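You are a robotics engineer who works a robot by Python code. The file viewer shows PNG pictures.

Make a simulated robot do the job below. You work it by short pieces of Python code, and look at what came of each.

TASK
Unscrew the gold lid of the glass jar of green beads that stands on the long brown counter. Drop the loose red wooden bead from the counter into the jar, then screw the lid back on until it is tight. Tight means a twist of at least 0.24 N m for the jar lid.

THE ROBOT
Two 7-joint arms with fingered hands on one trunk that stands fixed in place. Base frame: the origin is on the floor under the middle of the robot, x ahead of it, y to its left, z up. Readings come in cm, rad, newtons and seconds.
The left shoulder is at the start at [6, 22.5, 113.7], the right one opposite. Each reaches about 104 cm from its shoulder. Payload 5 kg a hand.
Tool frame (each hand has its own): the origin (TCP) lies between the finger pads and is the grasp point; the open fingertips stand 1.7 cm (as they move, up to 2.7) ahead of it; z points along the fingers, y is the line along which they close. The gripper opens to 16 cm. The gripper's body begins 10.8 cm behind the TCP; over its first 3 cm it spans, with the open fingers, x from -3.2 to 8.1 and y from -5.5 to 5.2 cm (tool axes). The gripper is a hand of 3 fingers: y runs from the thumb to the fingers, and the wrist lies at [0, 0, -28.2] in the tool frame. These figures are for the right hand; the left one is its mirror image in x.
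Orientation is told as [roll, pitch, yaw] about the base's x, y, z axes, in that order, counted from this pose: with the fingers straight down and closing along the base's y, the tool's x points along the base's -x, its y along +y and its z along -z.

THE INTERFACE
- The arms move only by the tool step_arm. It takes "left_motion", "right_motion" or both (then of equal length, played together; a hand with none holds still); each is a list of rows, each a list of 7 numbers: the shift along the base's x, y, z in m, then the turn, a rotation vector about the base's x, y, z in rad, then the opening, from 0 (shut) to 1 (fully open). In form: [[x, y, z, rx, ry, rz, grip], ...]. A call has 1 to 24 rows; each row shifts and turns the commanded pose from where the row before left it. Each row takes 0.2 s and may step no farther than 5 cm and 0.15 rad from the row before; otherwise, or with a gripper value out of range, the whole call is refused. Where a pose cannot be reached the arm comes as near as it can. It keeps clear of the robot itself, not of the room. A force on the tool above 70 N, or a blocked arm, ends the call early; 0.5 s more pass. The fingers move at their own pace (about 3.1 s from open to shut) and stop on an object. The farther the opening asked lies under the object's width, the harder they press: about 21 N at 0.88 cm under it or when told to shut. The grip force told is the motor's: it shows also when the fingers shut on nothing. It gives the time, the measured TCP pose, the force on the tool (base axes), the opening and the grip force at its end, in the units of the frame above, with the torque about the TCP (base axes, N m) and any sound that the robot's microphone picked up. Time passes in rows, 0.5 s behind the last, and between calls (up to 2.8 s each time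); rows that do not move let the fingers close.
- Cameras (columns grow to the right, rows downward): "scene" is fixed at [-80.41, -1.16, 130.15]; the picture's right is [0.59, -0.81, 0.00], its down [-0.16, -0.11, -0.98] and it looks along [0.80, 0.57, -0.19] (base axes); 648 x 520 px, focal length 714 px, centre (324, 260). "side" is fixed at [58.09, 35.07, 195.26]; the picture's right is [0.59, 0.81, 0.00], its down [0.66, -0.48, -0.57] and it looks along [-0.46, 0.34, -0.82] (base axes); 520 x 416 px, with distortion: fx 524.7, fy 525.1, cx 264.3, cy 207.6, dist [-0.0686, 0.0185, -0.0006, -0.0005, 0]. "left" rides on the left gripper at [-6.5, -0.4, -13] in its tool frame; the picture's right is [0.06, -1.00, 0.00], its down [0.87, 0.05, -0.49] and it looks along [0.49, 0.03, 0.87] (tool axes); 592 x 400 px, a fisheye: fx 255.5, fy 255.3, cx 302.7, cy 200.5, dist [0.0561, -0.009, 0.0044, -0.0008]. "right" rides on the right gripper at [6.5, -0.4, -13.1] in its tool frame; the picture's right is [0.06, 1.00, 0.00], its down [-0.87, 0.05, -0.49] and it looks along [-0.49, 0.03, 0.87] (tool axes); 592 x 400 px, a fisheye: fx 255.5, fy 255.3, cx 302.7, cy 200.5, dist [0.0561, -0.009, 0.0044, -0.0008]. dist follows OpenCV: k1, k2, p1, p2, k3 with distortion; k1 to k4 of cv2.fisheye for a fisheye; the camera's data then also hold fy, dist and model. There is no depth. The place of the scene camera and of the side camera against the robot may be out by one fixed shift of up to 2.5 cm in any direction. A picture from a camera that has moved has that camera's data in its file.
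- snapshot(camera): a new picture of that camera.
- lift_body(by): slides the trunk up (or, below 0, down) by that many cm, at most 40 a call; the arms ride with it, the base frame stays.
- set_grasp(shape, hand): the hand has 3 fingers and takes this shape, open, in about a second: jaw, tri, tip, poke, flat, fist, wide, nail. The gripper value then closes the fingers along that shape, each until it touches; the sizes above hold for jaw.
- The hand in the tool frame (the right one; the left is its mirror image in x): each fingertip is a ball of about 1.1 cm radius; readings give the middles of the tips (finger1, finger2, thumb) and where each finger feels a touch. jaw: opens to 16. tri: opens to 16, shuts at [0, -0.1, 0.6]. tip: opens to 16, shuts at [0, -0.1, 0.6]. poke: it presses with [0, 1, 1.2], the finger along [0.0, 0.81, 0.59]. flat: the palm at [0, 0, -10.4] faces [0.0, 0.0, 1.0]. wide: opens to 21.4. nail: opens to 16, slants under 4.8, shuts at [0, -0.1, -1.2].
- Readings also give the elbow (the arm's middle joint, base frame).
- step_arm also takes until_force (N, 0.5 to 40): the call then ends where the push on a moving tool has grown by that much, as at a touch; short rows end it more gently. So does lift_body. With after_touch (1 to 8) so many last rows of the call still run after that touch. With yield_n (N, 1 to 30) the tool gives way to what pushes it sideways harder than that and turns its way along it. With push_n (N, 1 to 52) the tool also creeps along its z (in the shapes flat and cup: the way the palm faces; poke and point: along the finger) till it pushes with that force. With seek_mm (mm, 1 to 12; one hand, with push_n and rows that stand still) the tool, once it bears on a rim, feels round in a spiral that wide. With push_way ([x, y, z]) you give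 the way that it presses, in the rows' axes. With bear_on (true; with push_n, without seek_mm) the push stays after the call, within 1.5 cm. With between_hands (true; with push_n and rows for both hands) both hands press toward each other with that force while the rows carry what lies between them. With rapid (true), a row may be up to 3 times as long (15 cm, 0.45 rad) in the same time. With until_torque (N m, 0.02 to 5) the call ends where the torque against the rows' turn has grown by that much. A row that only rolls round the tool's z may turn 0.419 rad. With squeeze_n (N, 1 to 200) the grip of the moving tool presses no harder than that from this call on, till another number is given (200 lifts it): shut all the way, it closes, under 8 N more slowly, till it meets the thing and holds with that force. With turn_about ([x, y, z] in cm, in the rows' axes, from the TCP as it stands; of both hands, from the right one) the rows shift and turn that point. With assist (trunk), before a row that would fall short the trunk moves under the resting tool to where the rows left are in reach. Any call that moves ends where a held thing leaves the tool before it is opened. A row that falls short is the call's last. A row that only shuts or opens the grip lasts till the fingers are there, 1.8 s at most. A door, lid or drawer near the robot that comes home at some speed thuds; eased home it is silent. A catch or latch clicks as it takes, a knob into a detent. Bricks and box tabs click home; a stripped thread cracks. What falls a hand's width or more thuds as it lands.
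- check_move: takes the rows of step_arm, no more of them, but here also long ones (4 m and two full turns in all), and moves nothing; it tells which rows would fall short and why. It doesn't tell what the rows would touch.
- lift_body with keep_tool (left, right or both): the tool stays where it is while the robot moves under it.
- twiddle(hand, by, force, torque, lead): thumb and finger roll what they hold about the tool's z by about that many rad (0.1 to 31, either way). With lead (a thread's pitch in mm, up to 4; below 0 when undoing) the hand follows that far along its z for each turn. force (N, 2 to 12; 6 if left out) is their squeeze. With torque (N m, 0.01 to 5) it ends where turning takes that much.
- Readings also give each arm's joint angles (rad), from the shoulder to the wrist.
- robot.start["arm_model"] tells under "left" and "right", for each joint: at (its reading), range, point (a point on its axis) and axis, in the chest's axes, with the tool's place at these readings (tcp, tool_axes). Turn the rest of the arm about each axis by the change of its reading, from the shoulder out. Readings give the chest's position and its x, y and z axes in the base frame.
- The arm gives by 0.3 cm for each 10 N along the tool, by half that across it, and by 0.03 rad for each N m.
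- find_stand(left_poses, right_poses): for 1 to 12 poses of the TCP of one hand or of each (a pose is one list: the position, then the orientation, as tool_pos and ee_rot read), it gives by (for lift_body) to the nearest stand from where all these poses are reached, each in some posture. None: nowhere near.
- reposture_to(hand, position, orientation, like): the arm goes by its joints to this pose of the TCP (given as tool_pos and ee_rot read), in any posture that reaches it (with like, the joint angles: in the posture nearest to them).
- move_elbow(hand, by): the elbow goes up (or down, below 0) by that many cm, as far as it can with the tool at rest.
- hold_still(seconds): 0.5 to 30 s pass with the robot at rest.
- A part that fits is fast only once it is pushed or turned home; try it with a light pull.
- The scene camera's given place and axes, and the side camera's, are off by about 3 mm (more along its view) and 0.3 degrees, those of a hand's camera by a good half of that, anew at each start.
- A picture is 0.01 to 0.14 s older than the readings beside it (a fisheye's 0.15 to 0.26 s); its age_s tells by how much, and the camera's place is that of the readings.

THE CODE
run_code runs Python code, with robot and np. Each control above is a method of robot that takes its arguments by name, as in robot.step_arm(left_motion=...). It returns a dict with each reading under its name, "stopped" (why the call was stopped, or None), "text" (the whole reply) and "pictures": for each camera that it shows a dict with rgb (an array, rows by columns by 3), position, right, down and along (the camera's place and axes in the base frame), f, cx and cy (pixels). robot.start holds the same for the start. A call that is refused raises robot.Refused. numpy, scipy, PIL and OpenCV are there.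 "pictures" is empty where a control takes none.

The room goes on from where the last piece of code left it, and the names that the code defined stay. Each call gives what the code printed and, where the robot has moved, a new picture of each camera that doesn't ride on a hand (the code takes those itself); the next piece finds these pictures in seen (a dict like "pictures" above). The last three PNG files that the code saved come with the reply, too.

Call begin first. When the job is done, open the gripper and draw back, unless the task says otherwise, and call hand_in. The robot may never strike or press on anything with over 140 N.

Request:
begin()

```text
The code runs in /workdir/runs/start0.
time: 0.0
left_tool_pos: [20.43, 66.16, 114.65]
left_ee_rot: [0.001, 0.002, 0.0]
left_ft_force: [0.0, -0.6, 0.9]
left_torque: [-0.02, -0.04, -0.04]
left_gripper_width: 15.98
left_finger_force: 0.0
left_shape: jaw
left_fingertips: [[-1.48, 9.08, 0.5], [1.55, 9.09, 0.6], [0.03, -9.18, 0.55]]
left_joint angles: [0.911, -0.129, -0.194, 1.751, -0.6, 1.429, 0.094]
left_elbow: [4.53, 35.99, 151.93]
right_tool_pos: [53.02, 4.79, 117.77]
right_ee_rot: [0.002, -0.001, -0.001]
right_ft_force: [-1.2, 0.4, 0.8]
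right_torque: [-0.03, 0.02, -0.01]
right_gripper_width: 15.96
right_finger_force: 0.1
right_shape: jaw
right_fingertips: [[1.48, 9.05, 0.69], [-1.5, 9.05, 0.67], [-0.04, -9.12, 0.45]]
right_joint angles: [-0.379, 0.625, 0.454, 1.386, -1.051, 1.766, -1.201]
right_elbow: [30.25, -22.34, 146.3]
trunk travel left (down, up): [-52.5, 6.5]
chest position: [0.04, 0.01, 113.73]
chest axes: [[1.0, 0.0, 0.0], [0.0, 1.0, -0.0001], [0.0, 0.0001, 1.0]]
at 0 s; pictures: scene, side
```

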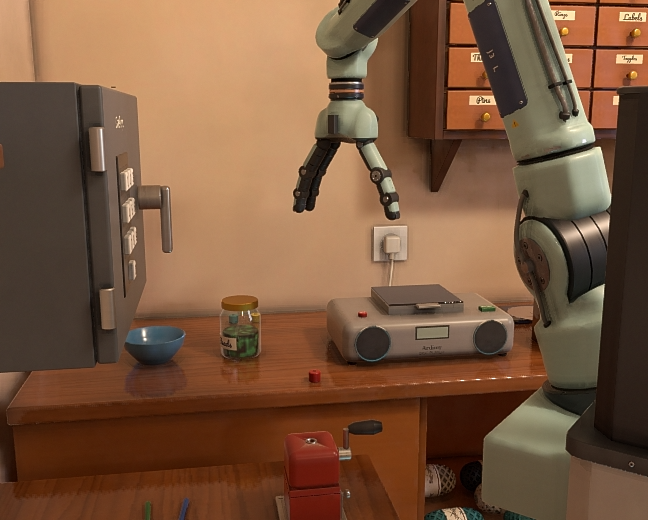

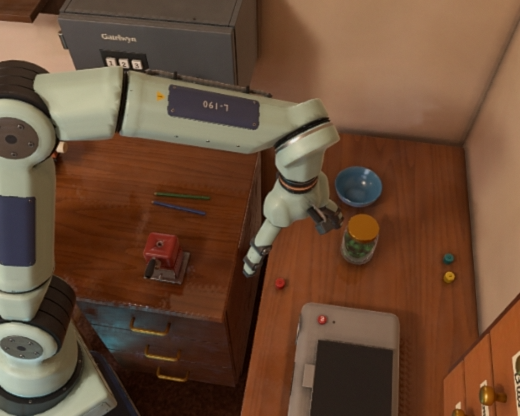

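```python
import json
from PIL import Image
print(robot.start.keys())
print(robot.start['text'])
print(robot.start['arm_model'])
for k,v in robot.start['pictures'].items():
    print(k,{a:b for a,b in v.items() if a!='rgb'})
def save(p,name,scale=1,crop=None):
    im=Image.fromarray(p['rgb'])
    if crop: im=im.crop(crop)
    if scale!=1: im=im.resize((int(im.width*scale),int(im.height*scale)),Image.LANCZOS)
    im.save(name)
r=robot.snapshot(camera='left'); print(r.keys()); pl=r['pictures']['left']; save(pl,'l.png',2)
print({a:b for a,b in pl.items() if a!='rgb'})
r=robot.snapshot(camera='right'); pr=r['pictures']['right']; save(pr,'r.png',2)
```

```text
dict_keys(['stopped', 'text', 'time', 'left_tool_pos', 'left_ee_rot', 'left_ft_force', 'left_torque', 'left_gripper_width', 'left_finger_force', 'left_shape', 'left_fingertips', 'left_joint angles', 'left_elbow', 'right_tool_pos', 'right_ee_rot', 'right_ft_force', 'right_torque', 'right_gripper_width', 'right_finger_force', 'right_shape', 'right_fingertips', 'right_joint angles', 'right_elbow', 'trunk travel left (down, up)', 'chest position', 'chest axes', 'pictures', 'arm_model'])
time: 0.0
left_tool_pos: [20.43, 66.16, 114.65]
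left_ee_rot: [0.001, 0.002, 0.0]
left_ft_force: [0.0, -0.6, 0.9]
left_torque: [-0.02, -0.04, -0.04]
left_gripper_width: 15.98
left_finger_force: 0.0
left_shape: jaw
left_fingertips: [[-1.48, 9.08, 0.5], [1.55, 9.09, 0.6], [0.03, -9.18, 0.55]]
left_joint angles: [0.911, -0.129, -0.194, 1.751, -0.6, 1.429, 0.094]
left_elbow: [4.53, 35.99, 151.93]
right_tool_pos: [53.02, 4.79, 117.77]
right_ee_rot: [0.002, -0.001, -0.001]
right_ft_force: [-1.2, 0.4, 0.8]
right_torque: [-0.03, 0.02, -0.01]
right_gripper_width: 15.96
right_finger_force: 0.1
right_shape: jaw
right_fingertips: [[1.48, 9.05, 0.69], [-1.5, 9.05, 0.67], [-0.04, -9.12, 0.45]]
right_joint angles: [-0.379, 0.625, 0.454, 1.386, -1.051, 1.766, -1.201]
right_elbow: [30.25, -22.34, 146.3]
trunk travel left (down, up): [-52.5, 6.5]
chest position: [0.04, 0.01, 113.73]
chest axes: [[1.0, 0.0, 0.0], [0.0, 1.0, -0.0001], [0.0, 0.0001, 1.0]]
{'left': {'at': [0.91019, -0.12933, -0.19426, 1.75126, -0.60127, 1.42977, 0.0946], 'range': [[-2.25147, 2.25147], [-1.46608, 2.05949], [-2.56563, 2.56563], [0.03491, 2.56563], [-2.86234, 2.86234], [-2.86234, 2.86234], [-3.00197, 3.00197]], 'point': [[6.0, 16.61, -16.03], [5.99, 22.47, 0.01], [5.04, 25.41, 11.66], [4.55, 35.69, 38.11], [9.66, 46.49, 37.66], [20.51, 66.15, 29.12], [20.51, 66.15, 22.12]], 'axis': [[0.0, 0.3428, 0.9394], [-0.7897, 0.5764, -0.2103], [0.0792, -0.2442, -0.9665], [-0.8922, 0.4151, -0.178], [-0.4516, -0.8184, 0.3554], [-0.8621, 0.0818, 0.5002], [0.0, -0.0001, 1.0]], 'slides': [False, False, False, False, False, False, False], 'tcp': [20.51, 66.15, 0.95], 'tool_axes': [[-1.0, 0.0, 0.0], [0.0, 1.0, 0.0001], [0.0, 0.0001, -1.0]]}, 'right': {'at': [-0.37891, 0.62553, 0.45344, 1.38527, -1.05139, 1.76592, -1.20044], 'range': [[-2.25147, 2.25147], [-1.46608, 2.05949], [-2.56563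, 2.56563], [0.03491, 2.56563], [-2.86234, 2.86234], [-2.86234, 2.86234], [-3.00197, 3.00197]], 'point': [[6.0, -16.64, -16.04], [5.99, -22.5, 0.01], [12.55, -23.4, 10.08], [29.85, -22.32, 32.56], [38.41, -14.28, 34.77], [52.99, 4.66, 32.28], [52.98, 4.67, 25.28]], 'axis': [[0.0, 0.343, -0.9393], [-0.3699, 0.8727, 0.3187], [0.5439, -0.0747, 0.8358], [-0.6625, 0.5731, 0.4823], [0.6065, 0.7883, -0.1036], [-0.3118, 0.8089, -0.4984], [-0.0006, 0.0019, -1.0]], 'slides': [False, False, False, False, False, False, False], 'tcp': [52.97, 4.71, 4.11], 'tool_axes': [[-1.0, 0.0024, 0.0006], [0.0024, 1.0, 0.0019], [-0.0006, 0.0019, -1.0]]}}
scene {'position': array([-80.41,  -1.16, 130.15]), 'right': array([ 0.5853, -0.8108,  0.    ]), 'down': array([-0.1567, -0.1131, -0.9812]), 'along': array([ 0.7955,  0.5743, -0.1932]), 'f': 714.3, 'cx': 324.0, 'cy': 260.0, 'age_s': 0.104}
right {'position': array([ 46.39,   4.47, 130.8 ]), 'right': array([-6.030e-02,  9.982e-01,  4.000e-04]), 'down': array([0.8707, 0.0524, 0.489 ]), 'along': array([ 0.4881,  0.0298, -0.8723]), 'f': 255.5, 'cx': 302.7, 'cy': 200.5, 'fy': 255.3, 'dist': array([ 0.0561, -0.009 ,  0.0044, -0.0008]), 'model': 'fisheye', 'age_s': 0.21}
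left {'position': array([ 27.01,  65.75, 127.57]), 'right': array([-6.180e-02, -9.981e-01,  2.000e-04]), 'down': array([-0.8691,  0.054 ,  0.4917]), 'along': array([-0.4908,  0.0301, -0.8707]), 'f': 255.5, 'cx': 302.7, 'cy': 200.5, 'fy': 255.3, 'dist': array([ 0.0561, -0.009 ,  0.0044, -0.0008]), 'model': 'fisheye', 'age_s': 0.202}
side {'position': array([ 58.09,  35.07, 195.26]), 'right': array([0.5884, 0.8086, 0.    ]), 'down': array([ 0.664 , -0.4832, -0.5706]), 'along': array([-0.4614,  0.3357, -0.8212]), 'f': 524.7, 'cx': 264.3, 'cy': 207.6, 'fy': 525.1, 'dist': array([-0.0686,  0.0185, -0.0006, -0.0005,  0.    ]), 'model': 'radial', 'age_s': 0.065}
dict_keys(['stopped', 'text', 'taken', 'pictures'])
{'position': array([ 27.01,  65.75, 127.57]), 'right': array([-6.180e-02, -9.981e-01,  2.000e-04]), 'down': array([-0.8691,  0.054 ,  0.4917]), 'along': array([-0.4908,  0.0301, -0.8707]), 'f': 255.5, 'cx': 302.7, 'cy': 200.5, 'fy': 255.3, 'dist': array([ 0.0561, -0.009 ,  0.0044, -0.0008]), 'model': 'fisheye', 'age_s': 0.202}
at 0 s; pictures: l.png, r.png
```

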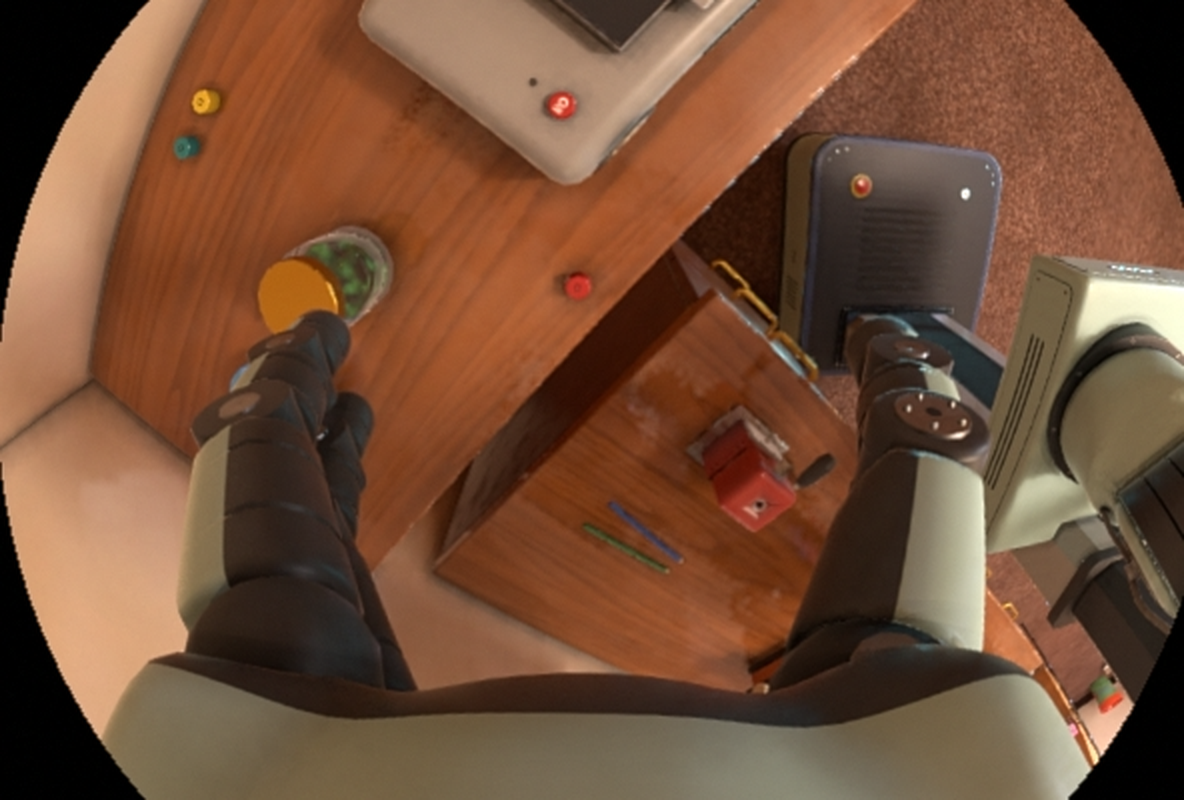

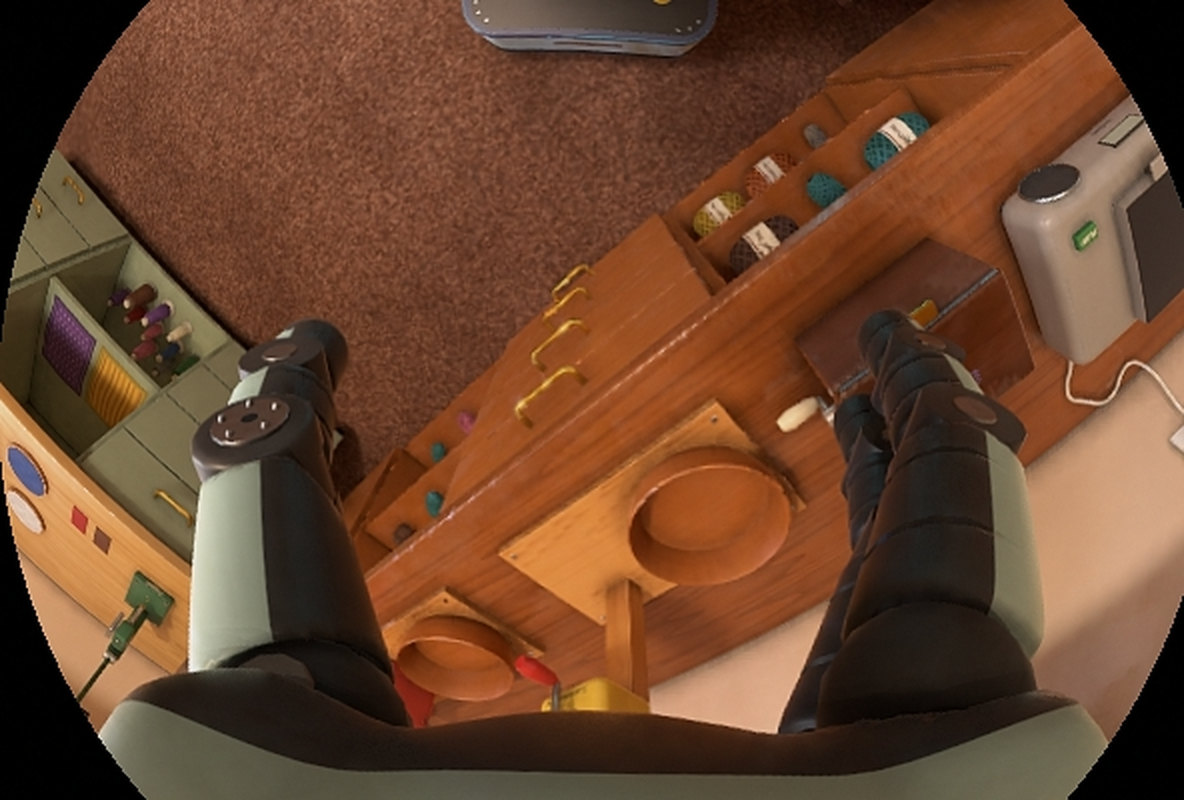

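```python
import cv2
from scipy.spatial.transform import Rotation as Rot
np.set_printoptions(precision=3,suppress=True,linewidth=150)
def Kof(p): return np.array([[p['f'],0,p['cx']],[0,p.get('fy',p['f']),p['cy']],[0,0,1.]])
def Rof(p): return np.array([p['right'],p['down'],p['along']],float)
def ray(p,uv):
    uv=np.array(uv,float).reshape(1,1,2); K=Kof(p)
    m=p.get('model')
    if m=='fisheye': n=cv2.fisheye.undistortPoints(uv,K,np.array(p['dist'],float)).ravel()
    elif m: n=cv2.undistortPoints(uv,K,np.array(p['dist'],float)).ravel()
    else: n=np.array([(uv[0,0,0]-K[0,2])/K[0,0],(uv[0,0,1]-K[1,2])/K[1,1]])
    d=Rof(p).T@np.array([n[0],n[1],1.]); return np.array(p['position'],float),d/np.linalg.norm(d)
def proj(p,X):
    X=np.atleast_2d(np.array(X,float)); c=(X-p['position'])@Rof(p).T; K=Kof(p); m=p.get('model')
    if m=='fisheye':
        r=np.hypot(c[:,0],c[:,1]); th=np.arctan2(r,c[:,2]); k=p['dist']
        td=th*(1+k[0]*th**2+k[1]*th**4+k[2]*th**6+k[3]*th**8); s=td/np.maximum(r,1e-9)
        return np.c_[K[0,0]*s*c[:,0]+K[0,2],K[1,1]*s*c[:,1]+K[1,2]]
    if m: return cv2.projectPoints(c,np.zeros(3),np.zeros(3),K,np.array(p['dist'],float))[0].reshape(-1,2)
    return np.c_[K[0,0]*c[:,0]/c[:,2]+K[0,2],K[1,1]*c[:,1]/c[:,2]+K[1,2]]
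def tri(obs):
    A=np.zeros((3,3));b=np.zeros(3);rs=[ray(p,uv) for p,uv in obs]
    for o,d in rs:
        M=np.eye(3)-np.outer(d,d);A+=M;b+=M@o
    X=np.linalg.solve(A,b)
    return X,[float(np.linalg.norm(np.cross(X-o,d))) for o,d in rs]
def onz(p,uv,z):
    o,d=ray(p,uv); return o+d*(z-o[2])/d[2]
ps=robot.start['pictures']['scene']; pd=robot.start['pictures']['side']
save(ps,'a.png',5,(190,270,390,410)); save(pd,'b.png',5,(250,150,480,340))
print(tri([(ps,(314.5,376)),(pd,(280.5,283)),(pl,(289,143))]))
print(tri([(ps,(240,301)),(pd,(363,226)),(pl,(149,148))]))
print(tri([(ps,(362,314)),(pd,(322.5,319.5)),(pl,(281,52))]))
```

```text
(array([15.327, 69.664, 85.986]), [0.2846938178553712, 0.9450517713036434, 1.01043362236644])
(array([18.944, 90.184, 95.231]), [0.5577281554554188, 0.8909977055626432, 1.3152449017497247])
(array([29.904, 69.179, 93.838]), [0.3892982674302905, 1.0618794593648095, 1.163150213093265])
at 0 s; pictures: a.png, b.png
```

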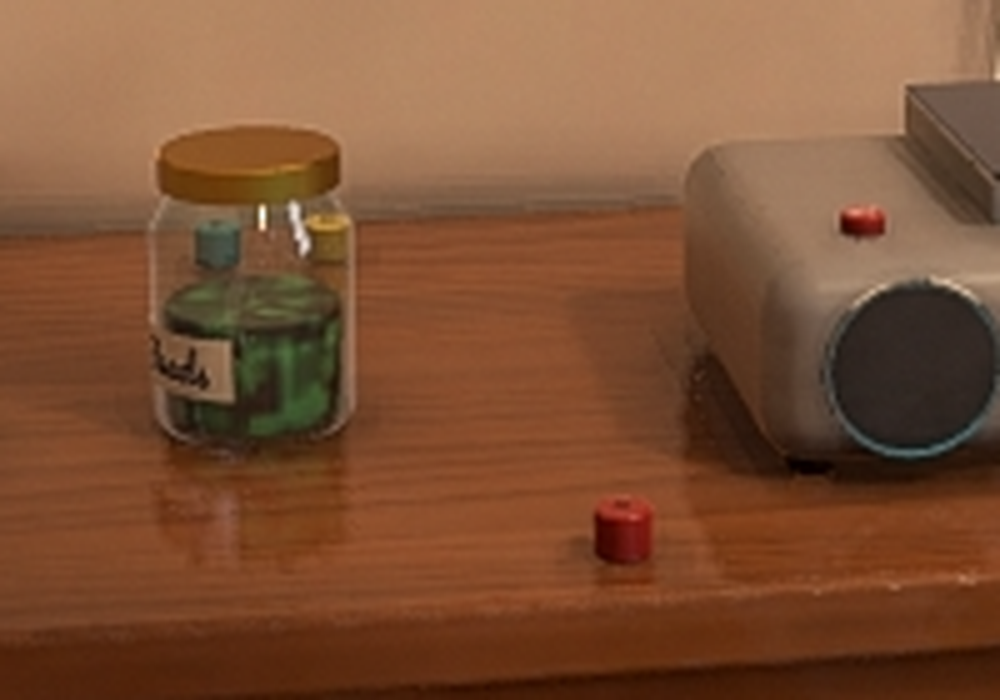

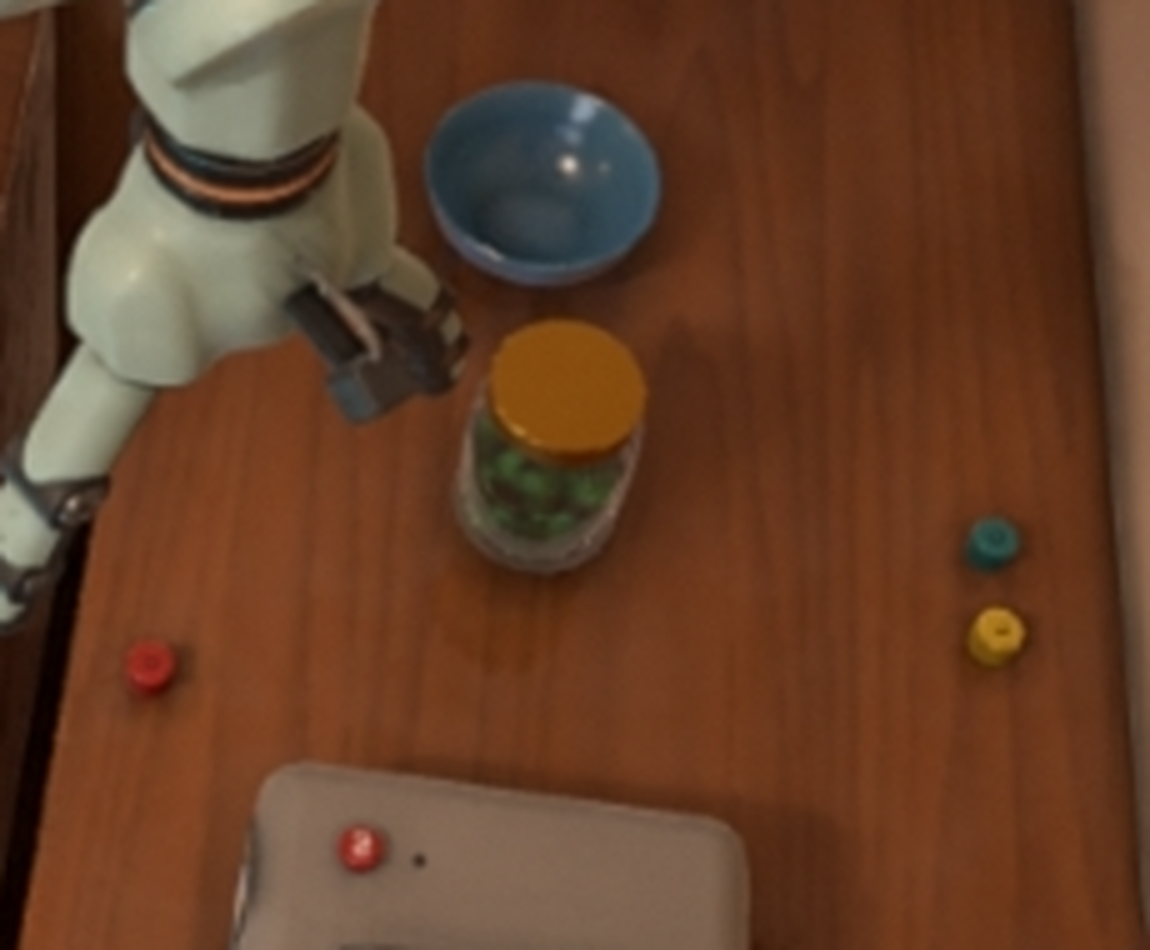

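```python
z0=84.5
for n,uv in dict(corner=(46,190),back=(105,0),back2=(70,75),sidewall=(95,230),front1=(186,284),front2=(340,120),front3=(455,2)).items():
    print(n,onz(pl,uv,z0))
for n,uv in dict(radioFL=(285,90),radioBL=(182,14)).items(): print(n,onz(pl,uv,93))
for n,uv in dict(corner=(465,143),back=(475,330),frontL=(272,215),front=(243,410),bowl=(358,190),teal=(448,260),yel=(449,278),jarbase=(358,250)).items():
    print('side',n,onz(pd,uv,z0))
for n,uv in dict(FL=(300,302),BL=(400,314),F2=(292,410),B2=(398,410)).items(): print('side radio',n,onz(pd,uv,93))
for n,uv in dict(f1=(184,290),f2=(355,145),f3=(560,5),b1=(390,320),b2=(580,170)).items(): print('right',n,onz(pr,uv,z0))
for n,uv in dict(boxa=(400,172),boxb=(465,120),scale1=(250,275),scale2=(358,200),scale3=(402,252),rad1=(540,182)).items(): print('right',n,onz(pr,uv,z0+1))
save(ps,'a.png',2); save(pd,'b.png',2.4)
```

```text
corner [ 10.174 135.29   84.5  ]
back [46.015 99.95  84.5  ]
back2 [ 34.585 112.157  84.5  ]
sidewall [ -2.754 121.991  84.5  ]
front1 [-20.88   99.876  84.5  ]
front2 [17.966 59.972 84.5  ]
front3 [39.226 39.467 84.5  ]
radioFL [24.213 68.226 93.   ]
radioBL [36.356 80.907 93.   ]
side corner [ 11.395 139.675  84.5  ]
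side back [50.652 98.891 84.5  ]
side frontL [-1.135 80.584 84.5  ]
side front [34.02  47.203 84.5  ]
side bowl [  5.84  103.661  84.5  ]
side teal [ 34.588 107.272  84.5  ]
side yel [ 38.103 103.83   84.5  ]
side jarbase [19.5   91.431 84.5  ]
side radio FL [24.723 68.685 93.   ]
side radio BL [39.296 83.901 93.   ]
side radio F2 [41.315 53.747 93.   ]
side radio B2 [53.271 69.904 93.   ]
right f1 [104.475 -26.91   84.5  ]
right f2 [59.665 15.212 84.5  ]
right f3 [19.751 59.47  84.5  ]
right b1 [114.861  36.908  84.5  ]
right b2 [57.28  86.014 84.5  ]
right boxa [64.056 25.011 85.5  ]
right boxb [51.674 36.808 85.5  ]
right scale1 [94.196 -6.027 85.5  ]
right scale2 [70.937 17.367 85.5  ]
right scale3 [84.675 31.075 85.5  ]
right rad1 [62.588 66.838 85.5  ]
at 0 s; pictures: a.png, b.png
```

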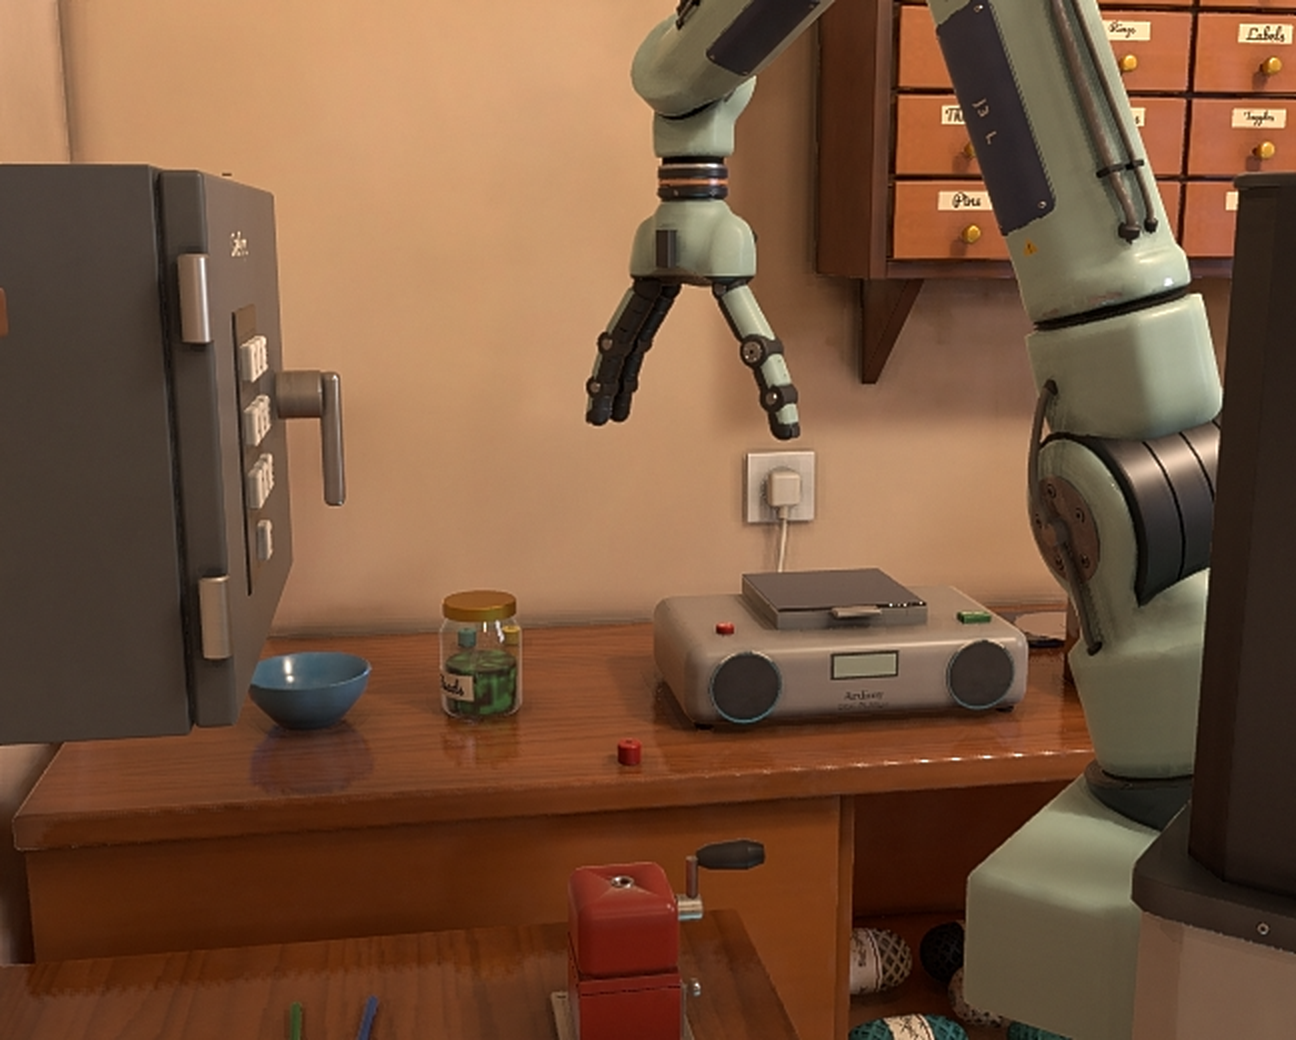

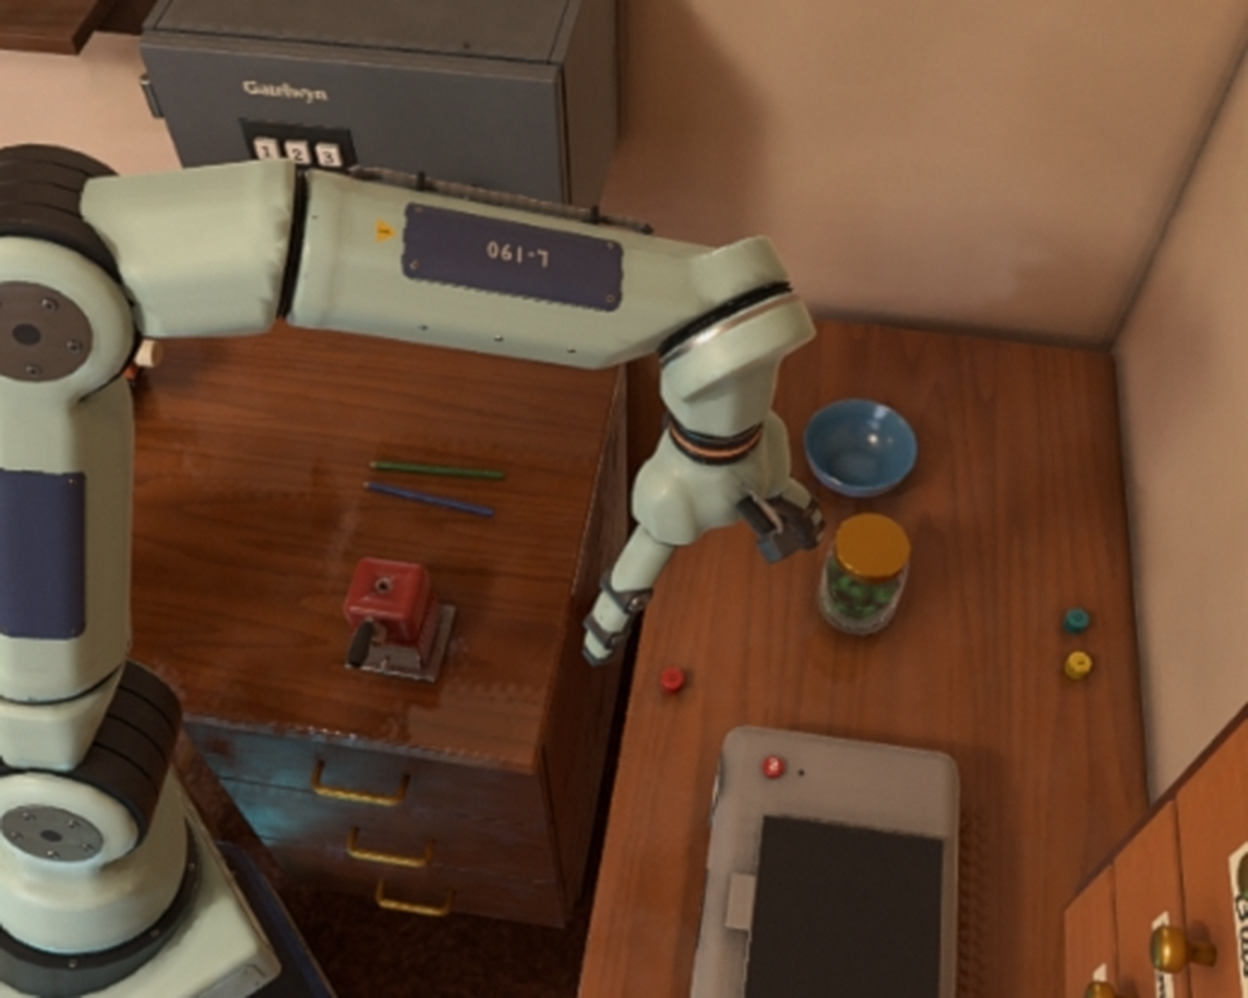

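```python
def onplane(p,uv,n,c):
    o,d=ray(p,uv); n=np.array(n,float); return o+d*(c-n@o)/(n@d)
cb=onplane(ps,(409,137),(1,1,0),146.5); print('cab back-left-bottom',cb)
print('cab front-left-bottom',onplane(ps,(436,139),(1,-1,0),cb[0]-cb[1]))
print('safe top front right',tri([(ps,(137,96)),(pd,(233,27))]))
print('safe top front left',tri([(ps,(101,86)),(pd,(59,18))]))
R0=np.diag([-1.,1,-1])
def Rm(rpy): return Rot.from_euler('xyz',rpy).as_matrix()@R0
def rpy(R): return Rot.from_matrix(R@R0.T).as_euler('xyz')
def Rdown(yaw): return Rm([0,0,yaw])
def Rside(az):
    z=np.array([np.cos(az),np.sin(az),0]); x=np.array([0,0,1.]); y=np.cross(z,x); return np.c_[x,y,z]
S=dict(robot.start)
def upd(r):
    for k,v in r.items():
        if k not in('pictures',): S[k]=v
    return r
def pose(h): return np.array(S[h+'_tool_pos'],float),Rm(S[h+'_ee_rot'])
def mkrows(p0,Ra,p1,Rb,g,step=3.0,astep=0.12,nmin=1):
    dp=(np.array(p1,float)-p0); rv=Rot.from_matrix(Rb@Ra.T).as_rotvec()
    n=max(nmin,int(np.ceil(np.linalg.norm(dp)/step)),int(np.ceil(np.linalg.norm(rv)/astep)))
    return [list(dp/100/n)+list(rv/n)+[g] for _ in range(n)]
for P,az in [((34,52,103),90),((36,48,103),85),((38,46,103),80),((32,55,103),90)]:
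    R=Rside(np.radians(az)); print(P,az,rpy(R))
    print(robot.find_stand(left_poses=[[P[0],P[1],P[2]+6,0,0,0],[19,90,95,0,0,0],[15,69,85,0,0,0]],right_poses=[list(P)+list(rpy(R))])['text'])
    p0,Ra=pose('right')
    print(robot.check_move(right_motion=mkrows(p0,Ra,np.array(P)-R[:,2]*15,R,1,5,0.15)+[list(R[:,2]*0.05)+[0,0,0,1]]*3)['text'])
```

```text
cab back-left-bottom [ 66.031  80.469 126.171]
cab front-left-bottom [ 51.942  66.38  126.241]
safe top front right (array([-13.235,  79.654, 133.633]), [0.368916569468969, 0.36891656946897555])
safe top front left (array([-37.824,  54.628, 133.013]), [0.15714632981387913, 0.15714632981386992])
solution.py:74: UserWarning: Gimbal lock detected. Setting third angle to zero since it is not possible to uniquely determine all angles.
(34, 52, 103) 90 [1.571 1.571 0.   ]
by: 0.0
every row is in reach
right fingertips at the last pose, as now bent (base frame): [[42.9, 52.6, 104.6], [42.9, 52.6, 101.6], [24.7, 52.4, 103.1]]
(36, 48, 103) 85 [1.658 1.571 0.   ]
by: 0.0
every row is in reach
right fingertips at the last pose, as now bent (base frame): [[45.0, 47.8, 104.6], [45.0, 47.8, 101.6], [26.9, 49.2, 103.1]]
(38, 46, 103) 80 [1.745 1.571 0.   ]
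by: 0.0
every row is in reach
right fingertips at the last pose, as now bent (base frame): [[47.0, 45.0, 104.6], [47.0, 45.0, 101.6], [29.1, 48.0, 103.1]]
(32, 55, 103) 90 [1.571 1.571 0.   ]
by: 0.0
every row is in reach
right fingertips at the last pose, as now bent (base frame): [[41.0, 55.7, 104.6], [41.0, 55.7, 101.6], [22.8, 55.5, 103.1]]
at 0 s; pictures: scene, side
```

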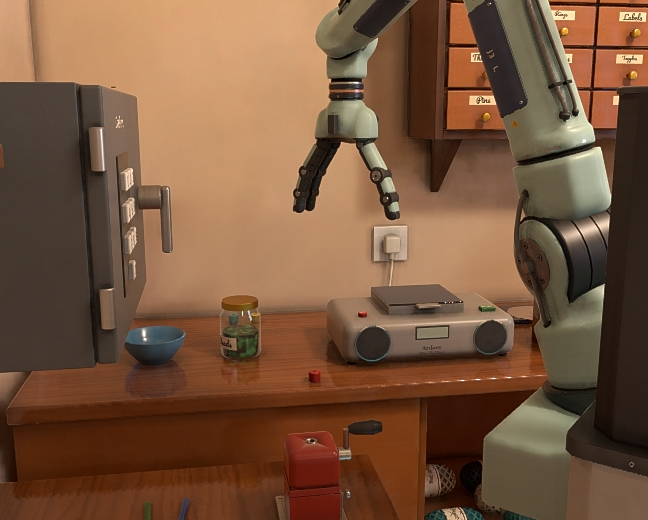

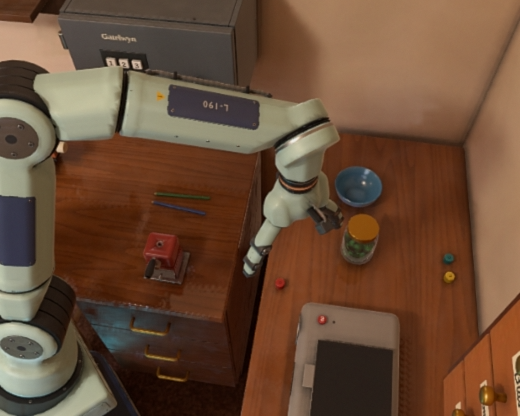

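```python
import warnings; warnings.filterwarnings('ignore')
G={'left':1.0,'right':1.0}
def brief(h=None):
    for k in ([h] if h else ['left','right']):
        print(k,'t',S['time'],'pos',S[k+'_tool_pos'],'rot',S[k+'_ee_rot'],'F',S[k+'_ft_force'],'T',S[k+'_torque'],'w',S[k+'_gripper_width'],'gf',S[k+'_finger_force'],'j',S[k+'_joint angles'])
def step(h,rows,**kw):
    r=upd(robot.step_arm(**{h+'_motion':[[float(x) for x in row] for row in rows]},**kw))
    G[h]=rows[-1][6]
    if r['stopped']: print('STOPPED:',r['stopped'])
    for l in r['text'].split('\n'):
        if 'sound' in l.lower() or 'heard' in l.lower(): print(l)
    return r
def ease(p0,Ra,p1,Rb,g,step_,astep):
    dp=(np.array(p1,float)-p0); rv=Rot.from_matrix(Rb@Ra.T).as_rotvec()
    n=max(1,int(np.ceil(np.linalg.norm(dp)/step_)),int(np.ceil(np.linalg.norm(rv)/astep)))
    w=np.ones(n) if n<3 else np.r_[0.35,0.7,np.ones(n-2),0.7,0.35]
    w=w/w.sum()
    return [list(dp/100*a)+list(rv*a)+[g] for a in w]
def goto(h,p,R=None,g=None,st=2.5,ast=0.12,**kw):
    p0,Ra=pose(h); R=Ra if R is None else R; g=G[h] if g is None else g
    rows=ease(p0,Ra,p,R,g,st,ast)
    for i in range(0,len(rows),24):
        r=step(h,rows[i:i+24],**kw)
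        if r['stopped']: break
    return r
def snap(c):
    return robot.snapshot(camera=c)['pictures'][c]
def still(t=0.5): return upd(robot.hold_still(seconds=t))
print(robot.check_move(left_motion=mkrows(*pose('left'),[19,88,108],Rdown(0),1))['text'])
r=goto('left',[19,88,108],Rdown(0)); print(r['text']); still()
V=[snap('left')]; save(V[0],'l.png',2)
```

```text
every row is in reach
left fingertips at the last pose, as now bent (base frame): [[20.6, 97.1, 107.4], [17.6, 97.1, 107.4], [19.1, 78.8, 107.5]]
time: 2.9
left_tool_pos: [19.12, 87.84, 108.11]
left_ee_rot: [0.0, 0.002, 0.0]
left_ft_force: [0.8, -0.3, 0.5]
left_torque: [0.01, 0.0, 0.01]
left_gripper_width: 15.98
left_finger_force: 0.0
left_shape: jaw
left_fingertips: [[-1.48, 9.08, 0.5], [1.55, 9.09, 0.6], [0.03, -9.18, 0.55]]
left_joint angles: [1.148, 0.466, -0.333, 0.967, -0.401, 1.656, -0.353]
left_elbow: [13.77, 52.8, 138.93]
right_tool_pos: [53.03, 4.81, 117.75]
right_ee_rot: [0.002, -0.001, -0.001]
right_ft_force: [-0.6, 0.1, 0.2]
right_torque: [-0.01, -0.01, 0.02]
right_gripper_width: 15.96
right_finger_force: 0.1
right_shape: jaw
right_fingertips: [[1.48, 9.05, 0.69], [-1.5, 9.05, 0.67], [-0.04, -9.12, 0.45]]
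right_joint angles: [-0.379, 0.627, 0.454, 1.386, -1.051, 1.766, -1.201]
right_elbow: [29.92, -22.4, 146.11]
left joints allow a turn about the tool's z of: [2.793, -4.538]
trunk travel left (down, up): [-52.5, 6.5]
chest position: [0.04, 0.01, 113.73]
chest axes: [[1.0, 0.0, -0.0001], [0.0, 1.0, -0.0002], [0.0001, 0.0002, 1.0]]
at 3 s; pictures: scene, side, l.png
```

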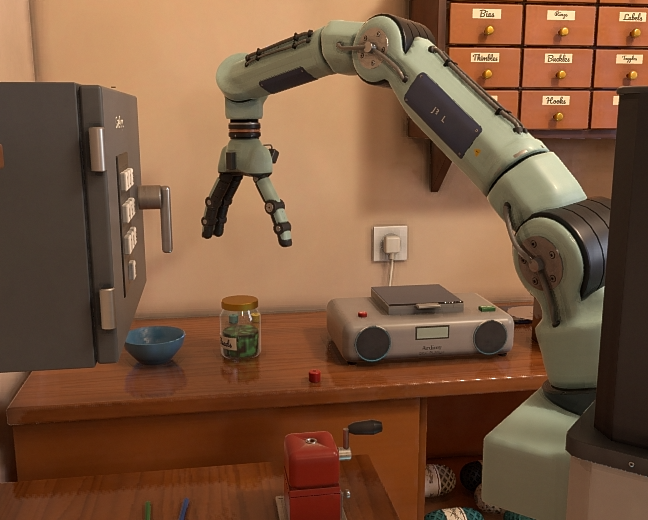

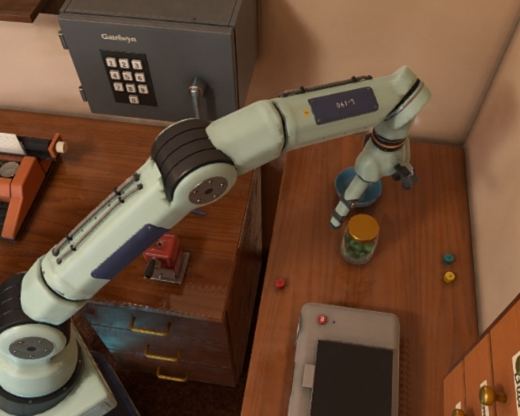

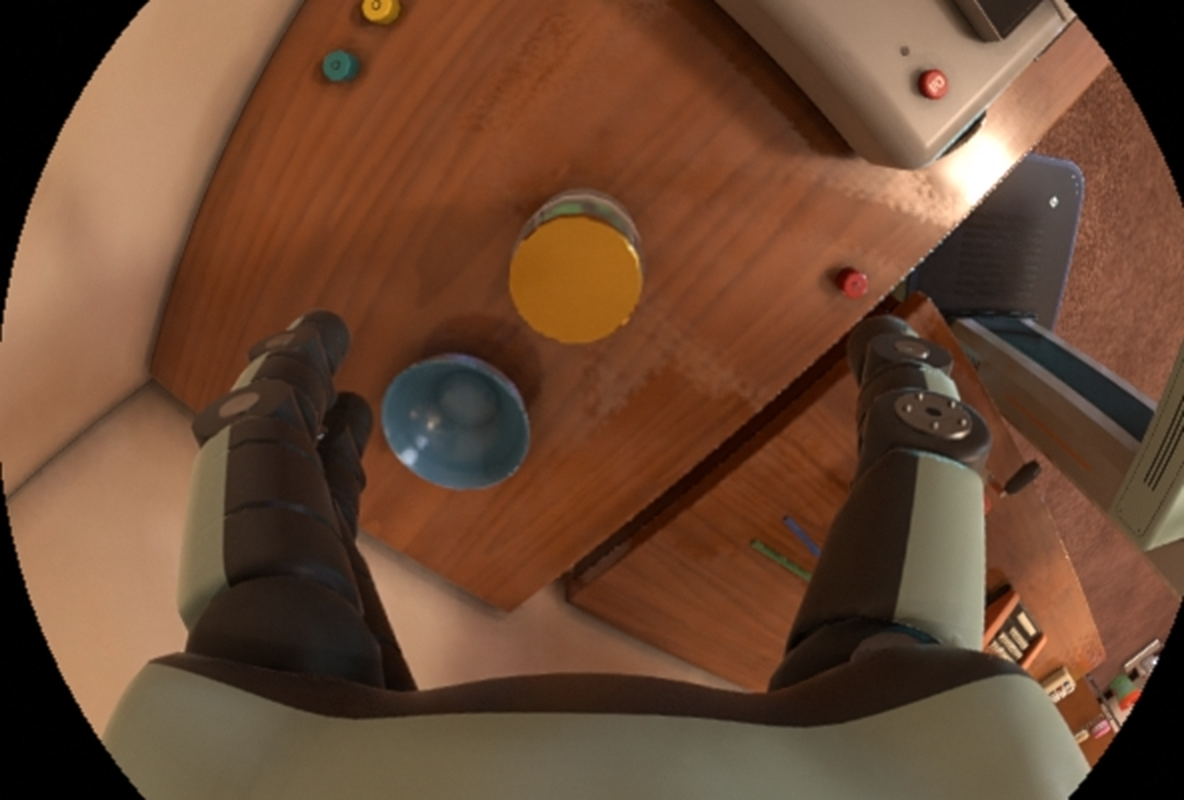

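```python
for p,yaw in [([19,89,104],1.3),([19,89,104],2.6),([19,89,104],0.0),([19,89,104],-1.5)]:
    goto('left',p,Rdown(yaw),ast=0.14); still(); V.append(snap('left')); brief('left')
W=Image.new('RGB',(1184,800))
for i,v in enumerate(V[1:]): W.paste(Image.fromarray(v['rgb']),((i%2)*592,(i//2)*400))
W.save('l.png')
```

```text
left t 6.6 pos [19.05, 89.22, 103.73] rot [-0.003, 0.0, 1.296] F [-0.4, 0.2, 1.6] T [0.0, 0.0, -0.03] w 15.98 gf 0.0 j [1.045, 0.557, -0.585, 0.976, -0.185, 1.59, 0.873]
left t 10.0 pos [19.04, 89.1, 104.08] rot [0.002, -0.001, 2.601] F [-0.3, -0.2, -0.1] T [0.02, 0.02, 0.02] w 15.98 gf 0.0 j [0.923, 0.604, -0.855, 0.979, -0.031, 1.641, 2.068]
left t 15.1 pos [18.99, 88.79, 104.1] rot [0.0, 0.001, 0.004] F [0.8, -1.1, -0.7] T [0.01, 0.02, -0.01] w 15.98 gf 0.0 j [1.168, 0.51, -0.325, 0.991, -0.353, 1.567, -0.323]
left t 18.6 pos [19.08, 89.1, 104.05] rot [-0.002, 0.001, -1.503] F [0.7, 0.0, 0.8] T [-0.03, 0.02, 0.0] w 15.98 gf 0.0 j [1.306, 0.504, -0.068, 0.979, -0.504, 1.569, -1.749]
at 19 s; pictures: scene, side, l.png
```

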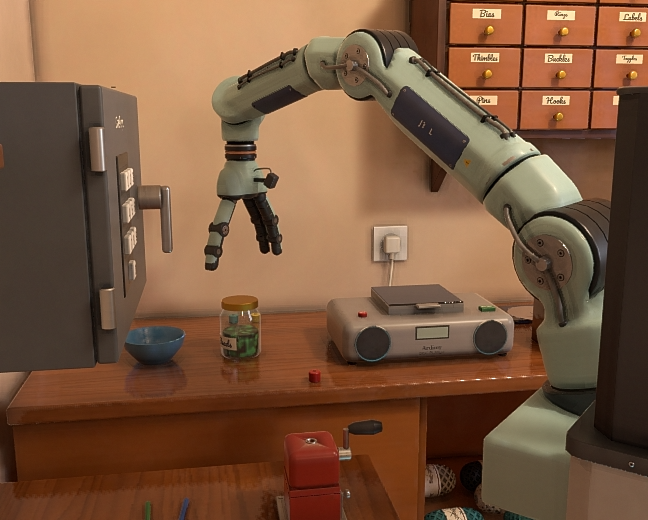

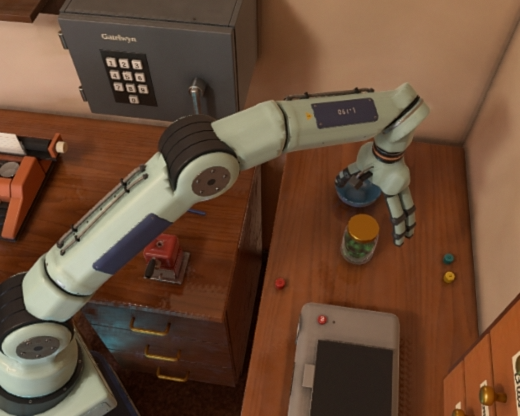

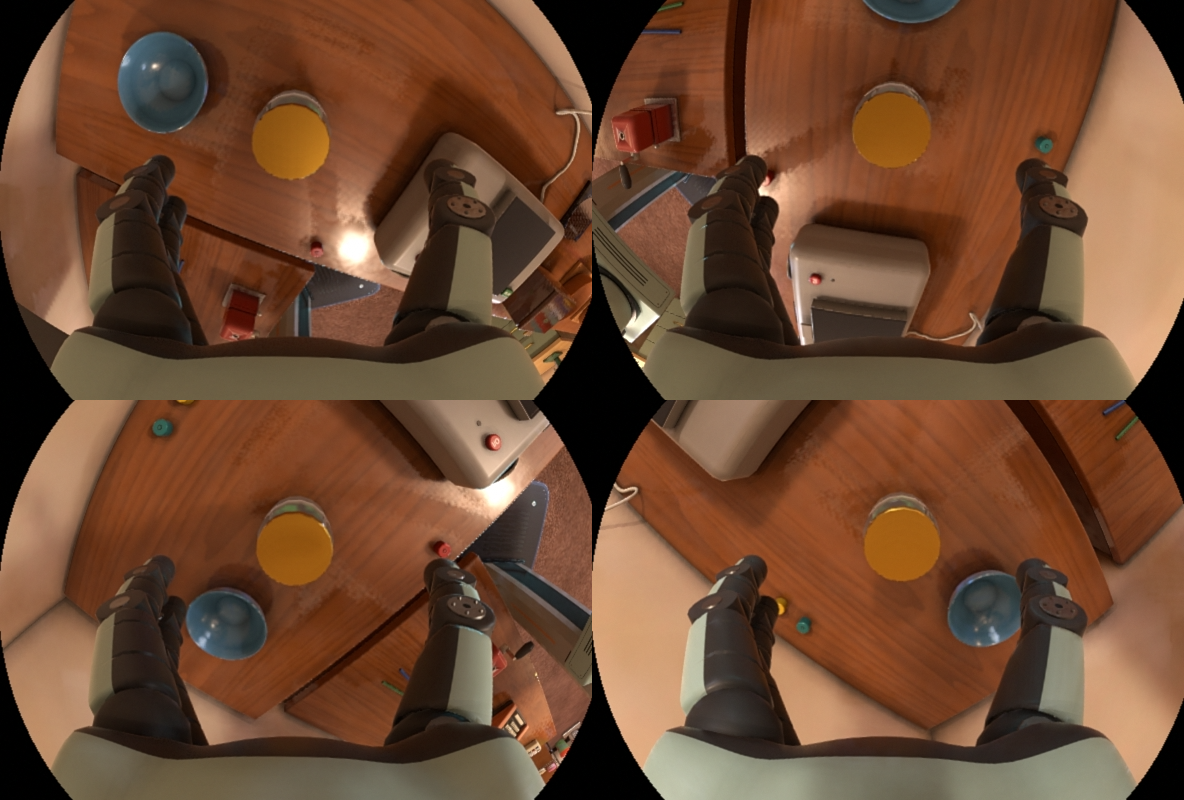

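```python
from scipy.optimize import least_squares
from scipy import ndimage as ndi
def goldmask(p,seed,up=4):
    im=cv2.resize(p['rgb'],None,fx=up,fy=up,interpolation=cv2.INTER_CUBIC)
    hsv=cv2.cvtColor(im,cv2.COLOR_RGB2HSV_FULL).astype(float)
    m=(hsv[...,0]>20)&(hsv[...,0]<42)&(hsv[...,1]>175)&(hsv[...,2]>60)
    m=ndi.binary_opening(m,iterations=2)
    lab,n=ndi.label(m); s=lab[int(seed[1]*up),int(seed[0]*up)]
    m=ndi.binary_fill_holes(lab==s)
    c=max(cv2.findContours(m.astype(np.uint8),cv2.RETR_EXTERNAL,cv2.CHAIN_APPROX_NONE)[0],key=len)[:,0,:]
    return (c+0.5)/up-0.5
C=[goldmask(v,proj(v,[19,89.5,95])[0]) for v in V]
def rays(p,uv):
    uv=np.array(uv,float).reshape(-1,1,2)
    n=cv2.fisheye.undistortPoints(uv,Kof(p),np.array(p['dist'],float)).reshape(-1,2)
    d=np.c_[n,np.ones(len(n))]@Rof(p); return d/np.linalg.norm(d,axis=1)[:,None]
D=[rays(v,c[::6]) for v,c in zip(V,C)]
def res(x,h=1.3):
    out=[]
    for v,d in zip(V,D):
        o=v['position']; ds=[]
        for z in np.linspace(x[2]-h,x[2],5):
            P=o+d*((z-o[2])/d[:,2])[:,None]; ds.append(np.hypot(P[:,0]-x[0],P[:,1]-x[1])-x[3])
        out.append(np.min(ds,0))
    return np.concatenate(out)
for h in (0,1.3):
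    s=least_squares(res,[19,89.5,95,3.4],loss='soft_l1',f_scale=0.05,args=(h,)); print(h,s.x,np.std(s.fun))
lid=s.x
def redc(p,guess,rad=12):
    u,v=proj(p,guess)[0]; im=p['rgb'].astype(float)
    yy,xx=np.mgrid[:im.shape[0],:im.shape[1]]
    m=(np.hypot(xx-u,yy-v)<rad)&(im[...,0]>2.8*im[...,1])&(im[...,2]>0.75*im[...,1])&(im[...,0]>70)
    return np.array([xx[m].mean(),yy[m].mean()]),m.sum()
ob=[]
for v in [pl,V[0],V[1],V[3]]:
    c,n=redc(v,[15,69,85.5]); print(c,n); ob.append((v,c))
print(tri(ob))
W=Image.new('RGB',(1200,800))
for i,v in enumerate(V):
    u,w=proj(v,lid[:3])[0].astype(int); im=cv2.resize(v['rgb'][w-50:w+50,u-50:u+50],None,fx=4,fy=4,interpolation=cv2.INTER_CUBIC).copy()
    a=np.linspace(0,2*np.pi,40)
    for q in proj(v,np.c_[lid[0]+lid[3]*np.cos(a),lid[1]+lid[3]*np.sin(a),a*0+lid[2]]): cv2.circle(im,(int((q[0]-u+50.5)*4),int((q[1]-w+50.5)*4)),1,(0,0,255),-1)
    W.paste(Image.fromarray(im),((i%3)*400,(i//3)*400))
W.save('l.png')
```

```text
0 [18.229 89.519 94.555  3.488] 0.18375703923809064
1.3 [18.215 89.535 94.823  3.388] 0.18623585689153496
[289.214 141.357] 28
[424.792 141.958] 24
[312. 249.] 1
[441.8 149.3] 10
(array([14.212, 68.835, 84.025]), [0.30092137256802065, 0.07768976542369067, 0.5725340789621882, 0.2770858438168335])
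at 19 s; pictures: l.png
```

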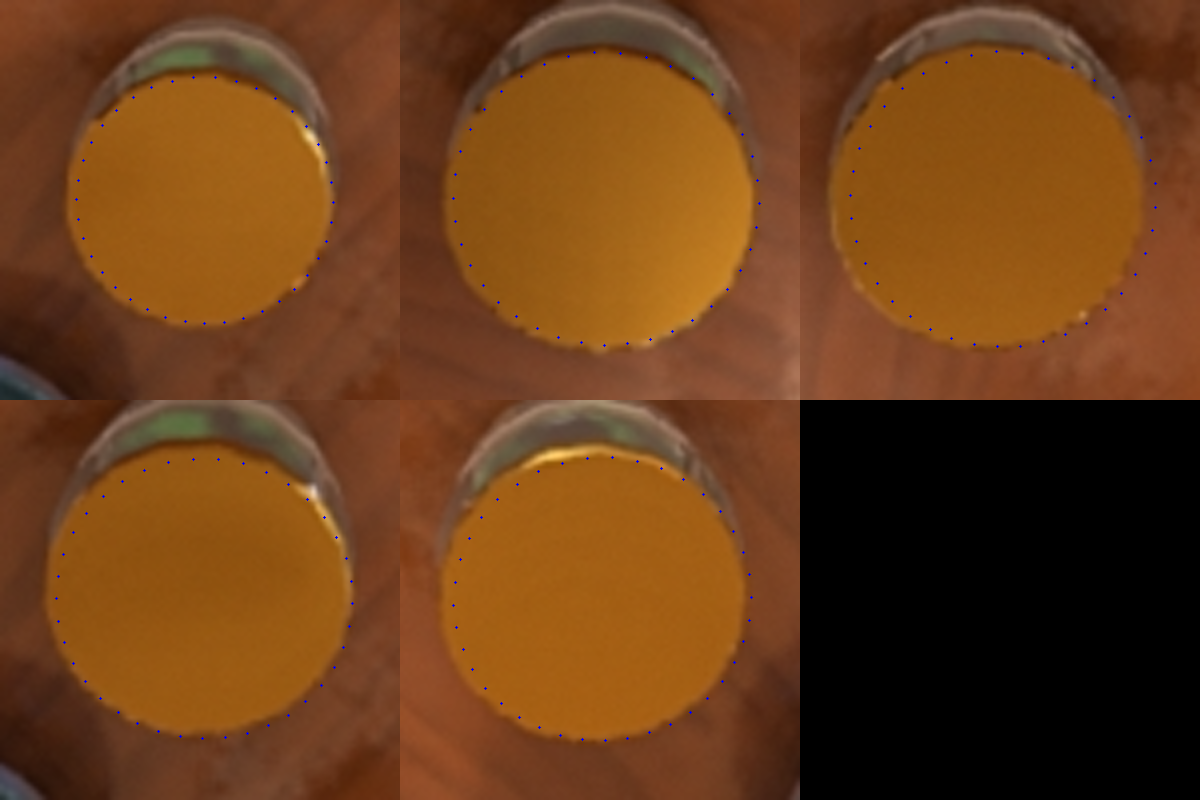

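```python
CMD={}
def sync(h): CMD[h]=pose(h)
sync('left'); sync('right')
_step=step
def step(h,rows,**kw):
    r=_step(h,rows,**kw)
    if r['stopped'] or any(k in kw for k in('push_n','yield_n','turn_about')): sync(h)
    else:
        p,R=CMD[h]
        for row in rows: p=p+100*np.array(row[:3]); R=Rot.from_rotvec(row[3:6]).as_matrix()@R
        CMD[h]=(p,R)
    return r
def goto(h,p=None,R=None,g=None,st=2.5,ast=0.12,**kw):
    p0,Ra=CMD[h]; R=Ra if R is None else R; g=G[h] if g is None else g; p=p0 if p is None else p
    rows=ease(p0,Ra,p,R,g,st,ast)
    for i in range(0,len(rows),24):
        r=step(h,rows[i:i+24],**kw)
        if r['stopped']: break
    return r
def grip(h,g,n=2,**kw): return step(h,[[0,0,0,0,0,0,g]]*n,**kw)
def rel(h,d,**kw): return goto(h,CMD[h][0]+np.array(d,float),**kw)
upd(robot.set_grasp(shape='tri',hand='left')); print(S['left_fingertips'])
grip('left',0.43); print('tri',S['left_gripper_width'],S['left_fingertips'])
upd(robot.set_grasp(shape='jaw',hand='left')); G['left']=1
grip('left',0.43); print('jaw',S['left_gripper_width'],S['left_fingertips'])
grip('left',0.05); print('jaw',S['left_gripper_width'],S['left_fingertips'])
goto('left',[18.2,89.5,99],Rdown(-0.8)); brief('left'); print(CMD['left'][0])
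```

```text
[[-1.48, 9.08, 0.5], [1.55, 9.09, 0.6], [0.03, -9.18, 0.55]]
tri 6.91 [[-1.48, 4.47, 0.66], [1.53, 4.52, 0.53], [-0.04, -4.65, 0.54]]
jaw 6.77 [[-1.43, 4.4, 0.55], [1.6, 4.38, 0.58], [-0.02, -4.59, 0.53]]
jaw 0.74 [[-1.48, 1.42, 0.76], [1.42, 1.38, 0.74], [-0.03, -1.62, 0.44]]
left t 29.8 pos [18.09, 89.52, 98.84] rot [0.001, -0.006, -0.799] F [-0.2, 0.3, -0.6] T [-0.01, 0.01, -0.05] w 0.73 gf 0.1 j [1.29, 0.55, -0.143, 1.042, -0.389, 1.433, -1.044]
[18.2 89.5 99. ]
at 30 s; pictures: scene, side
```

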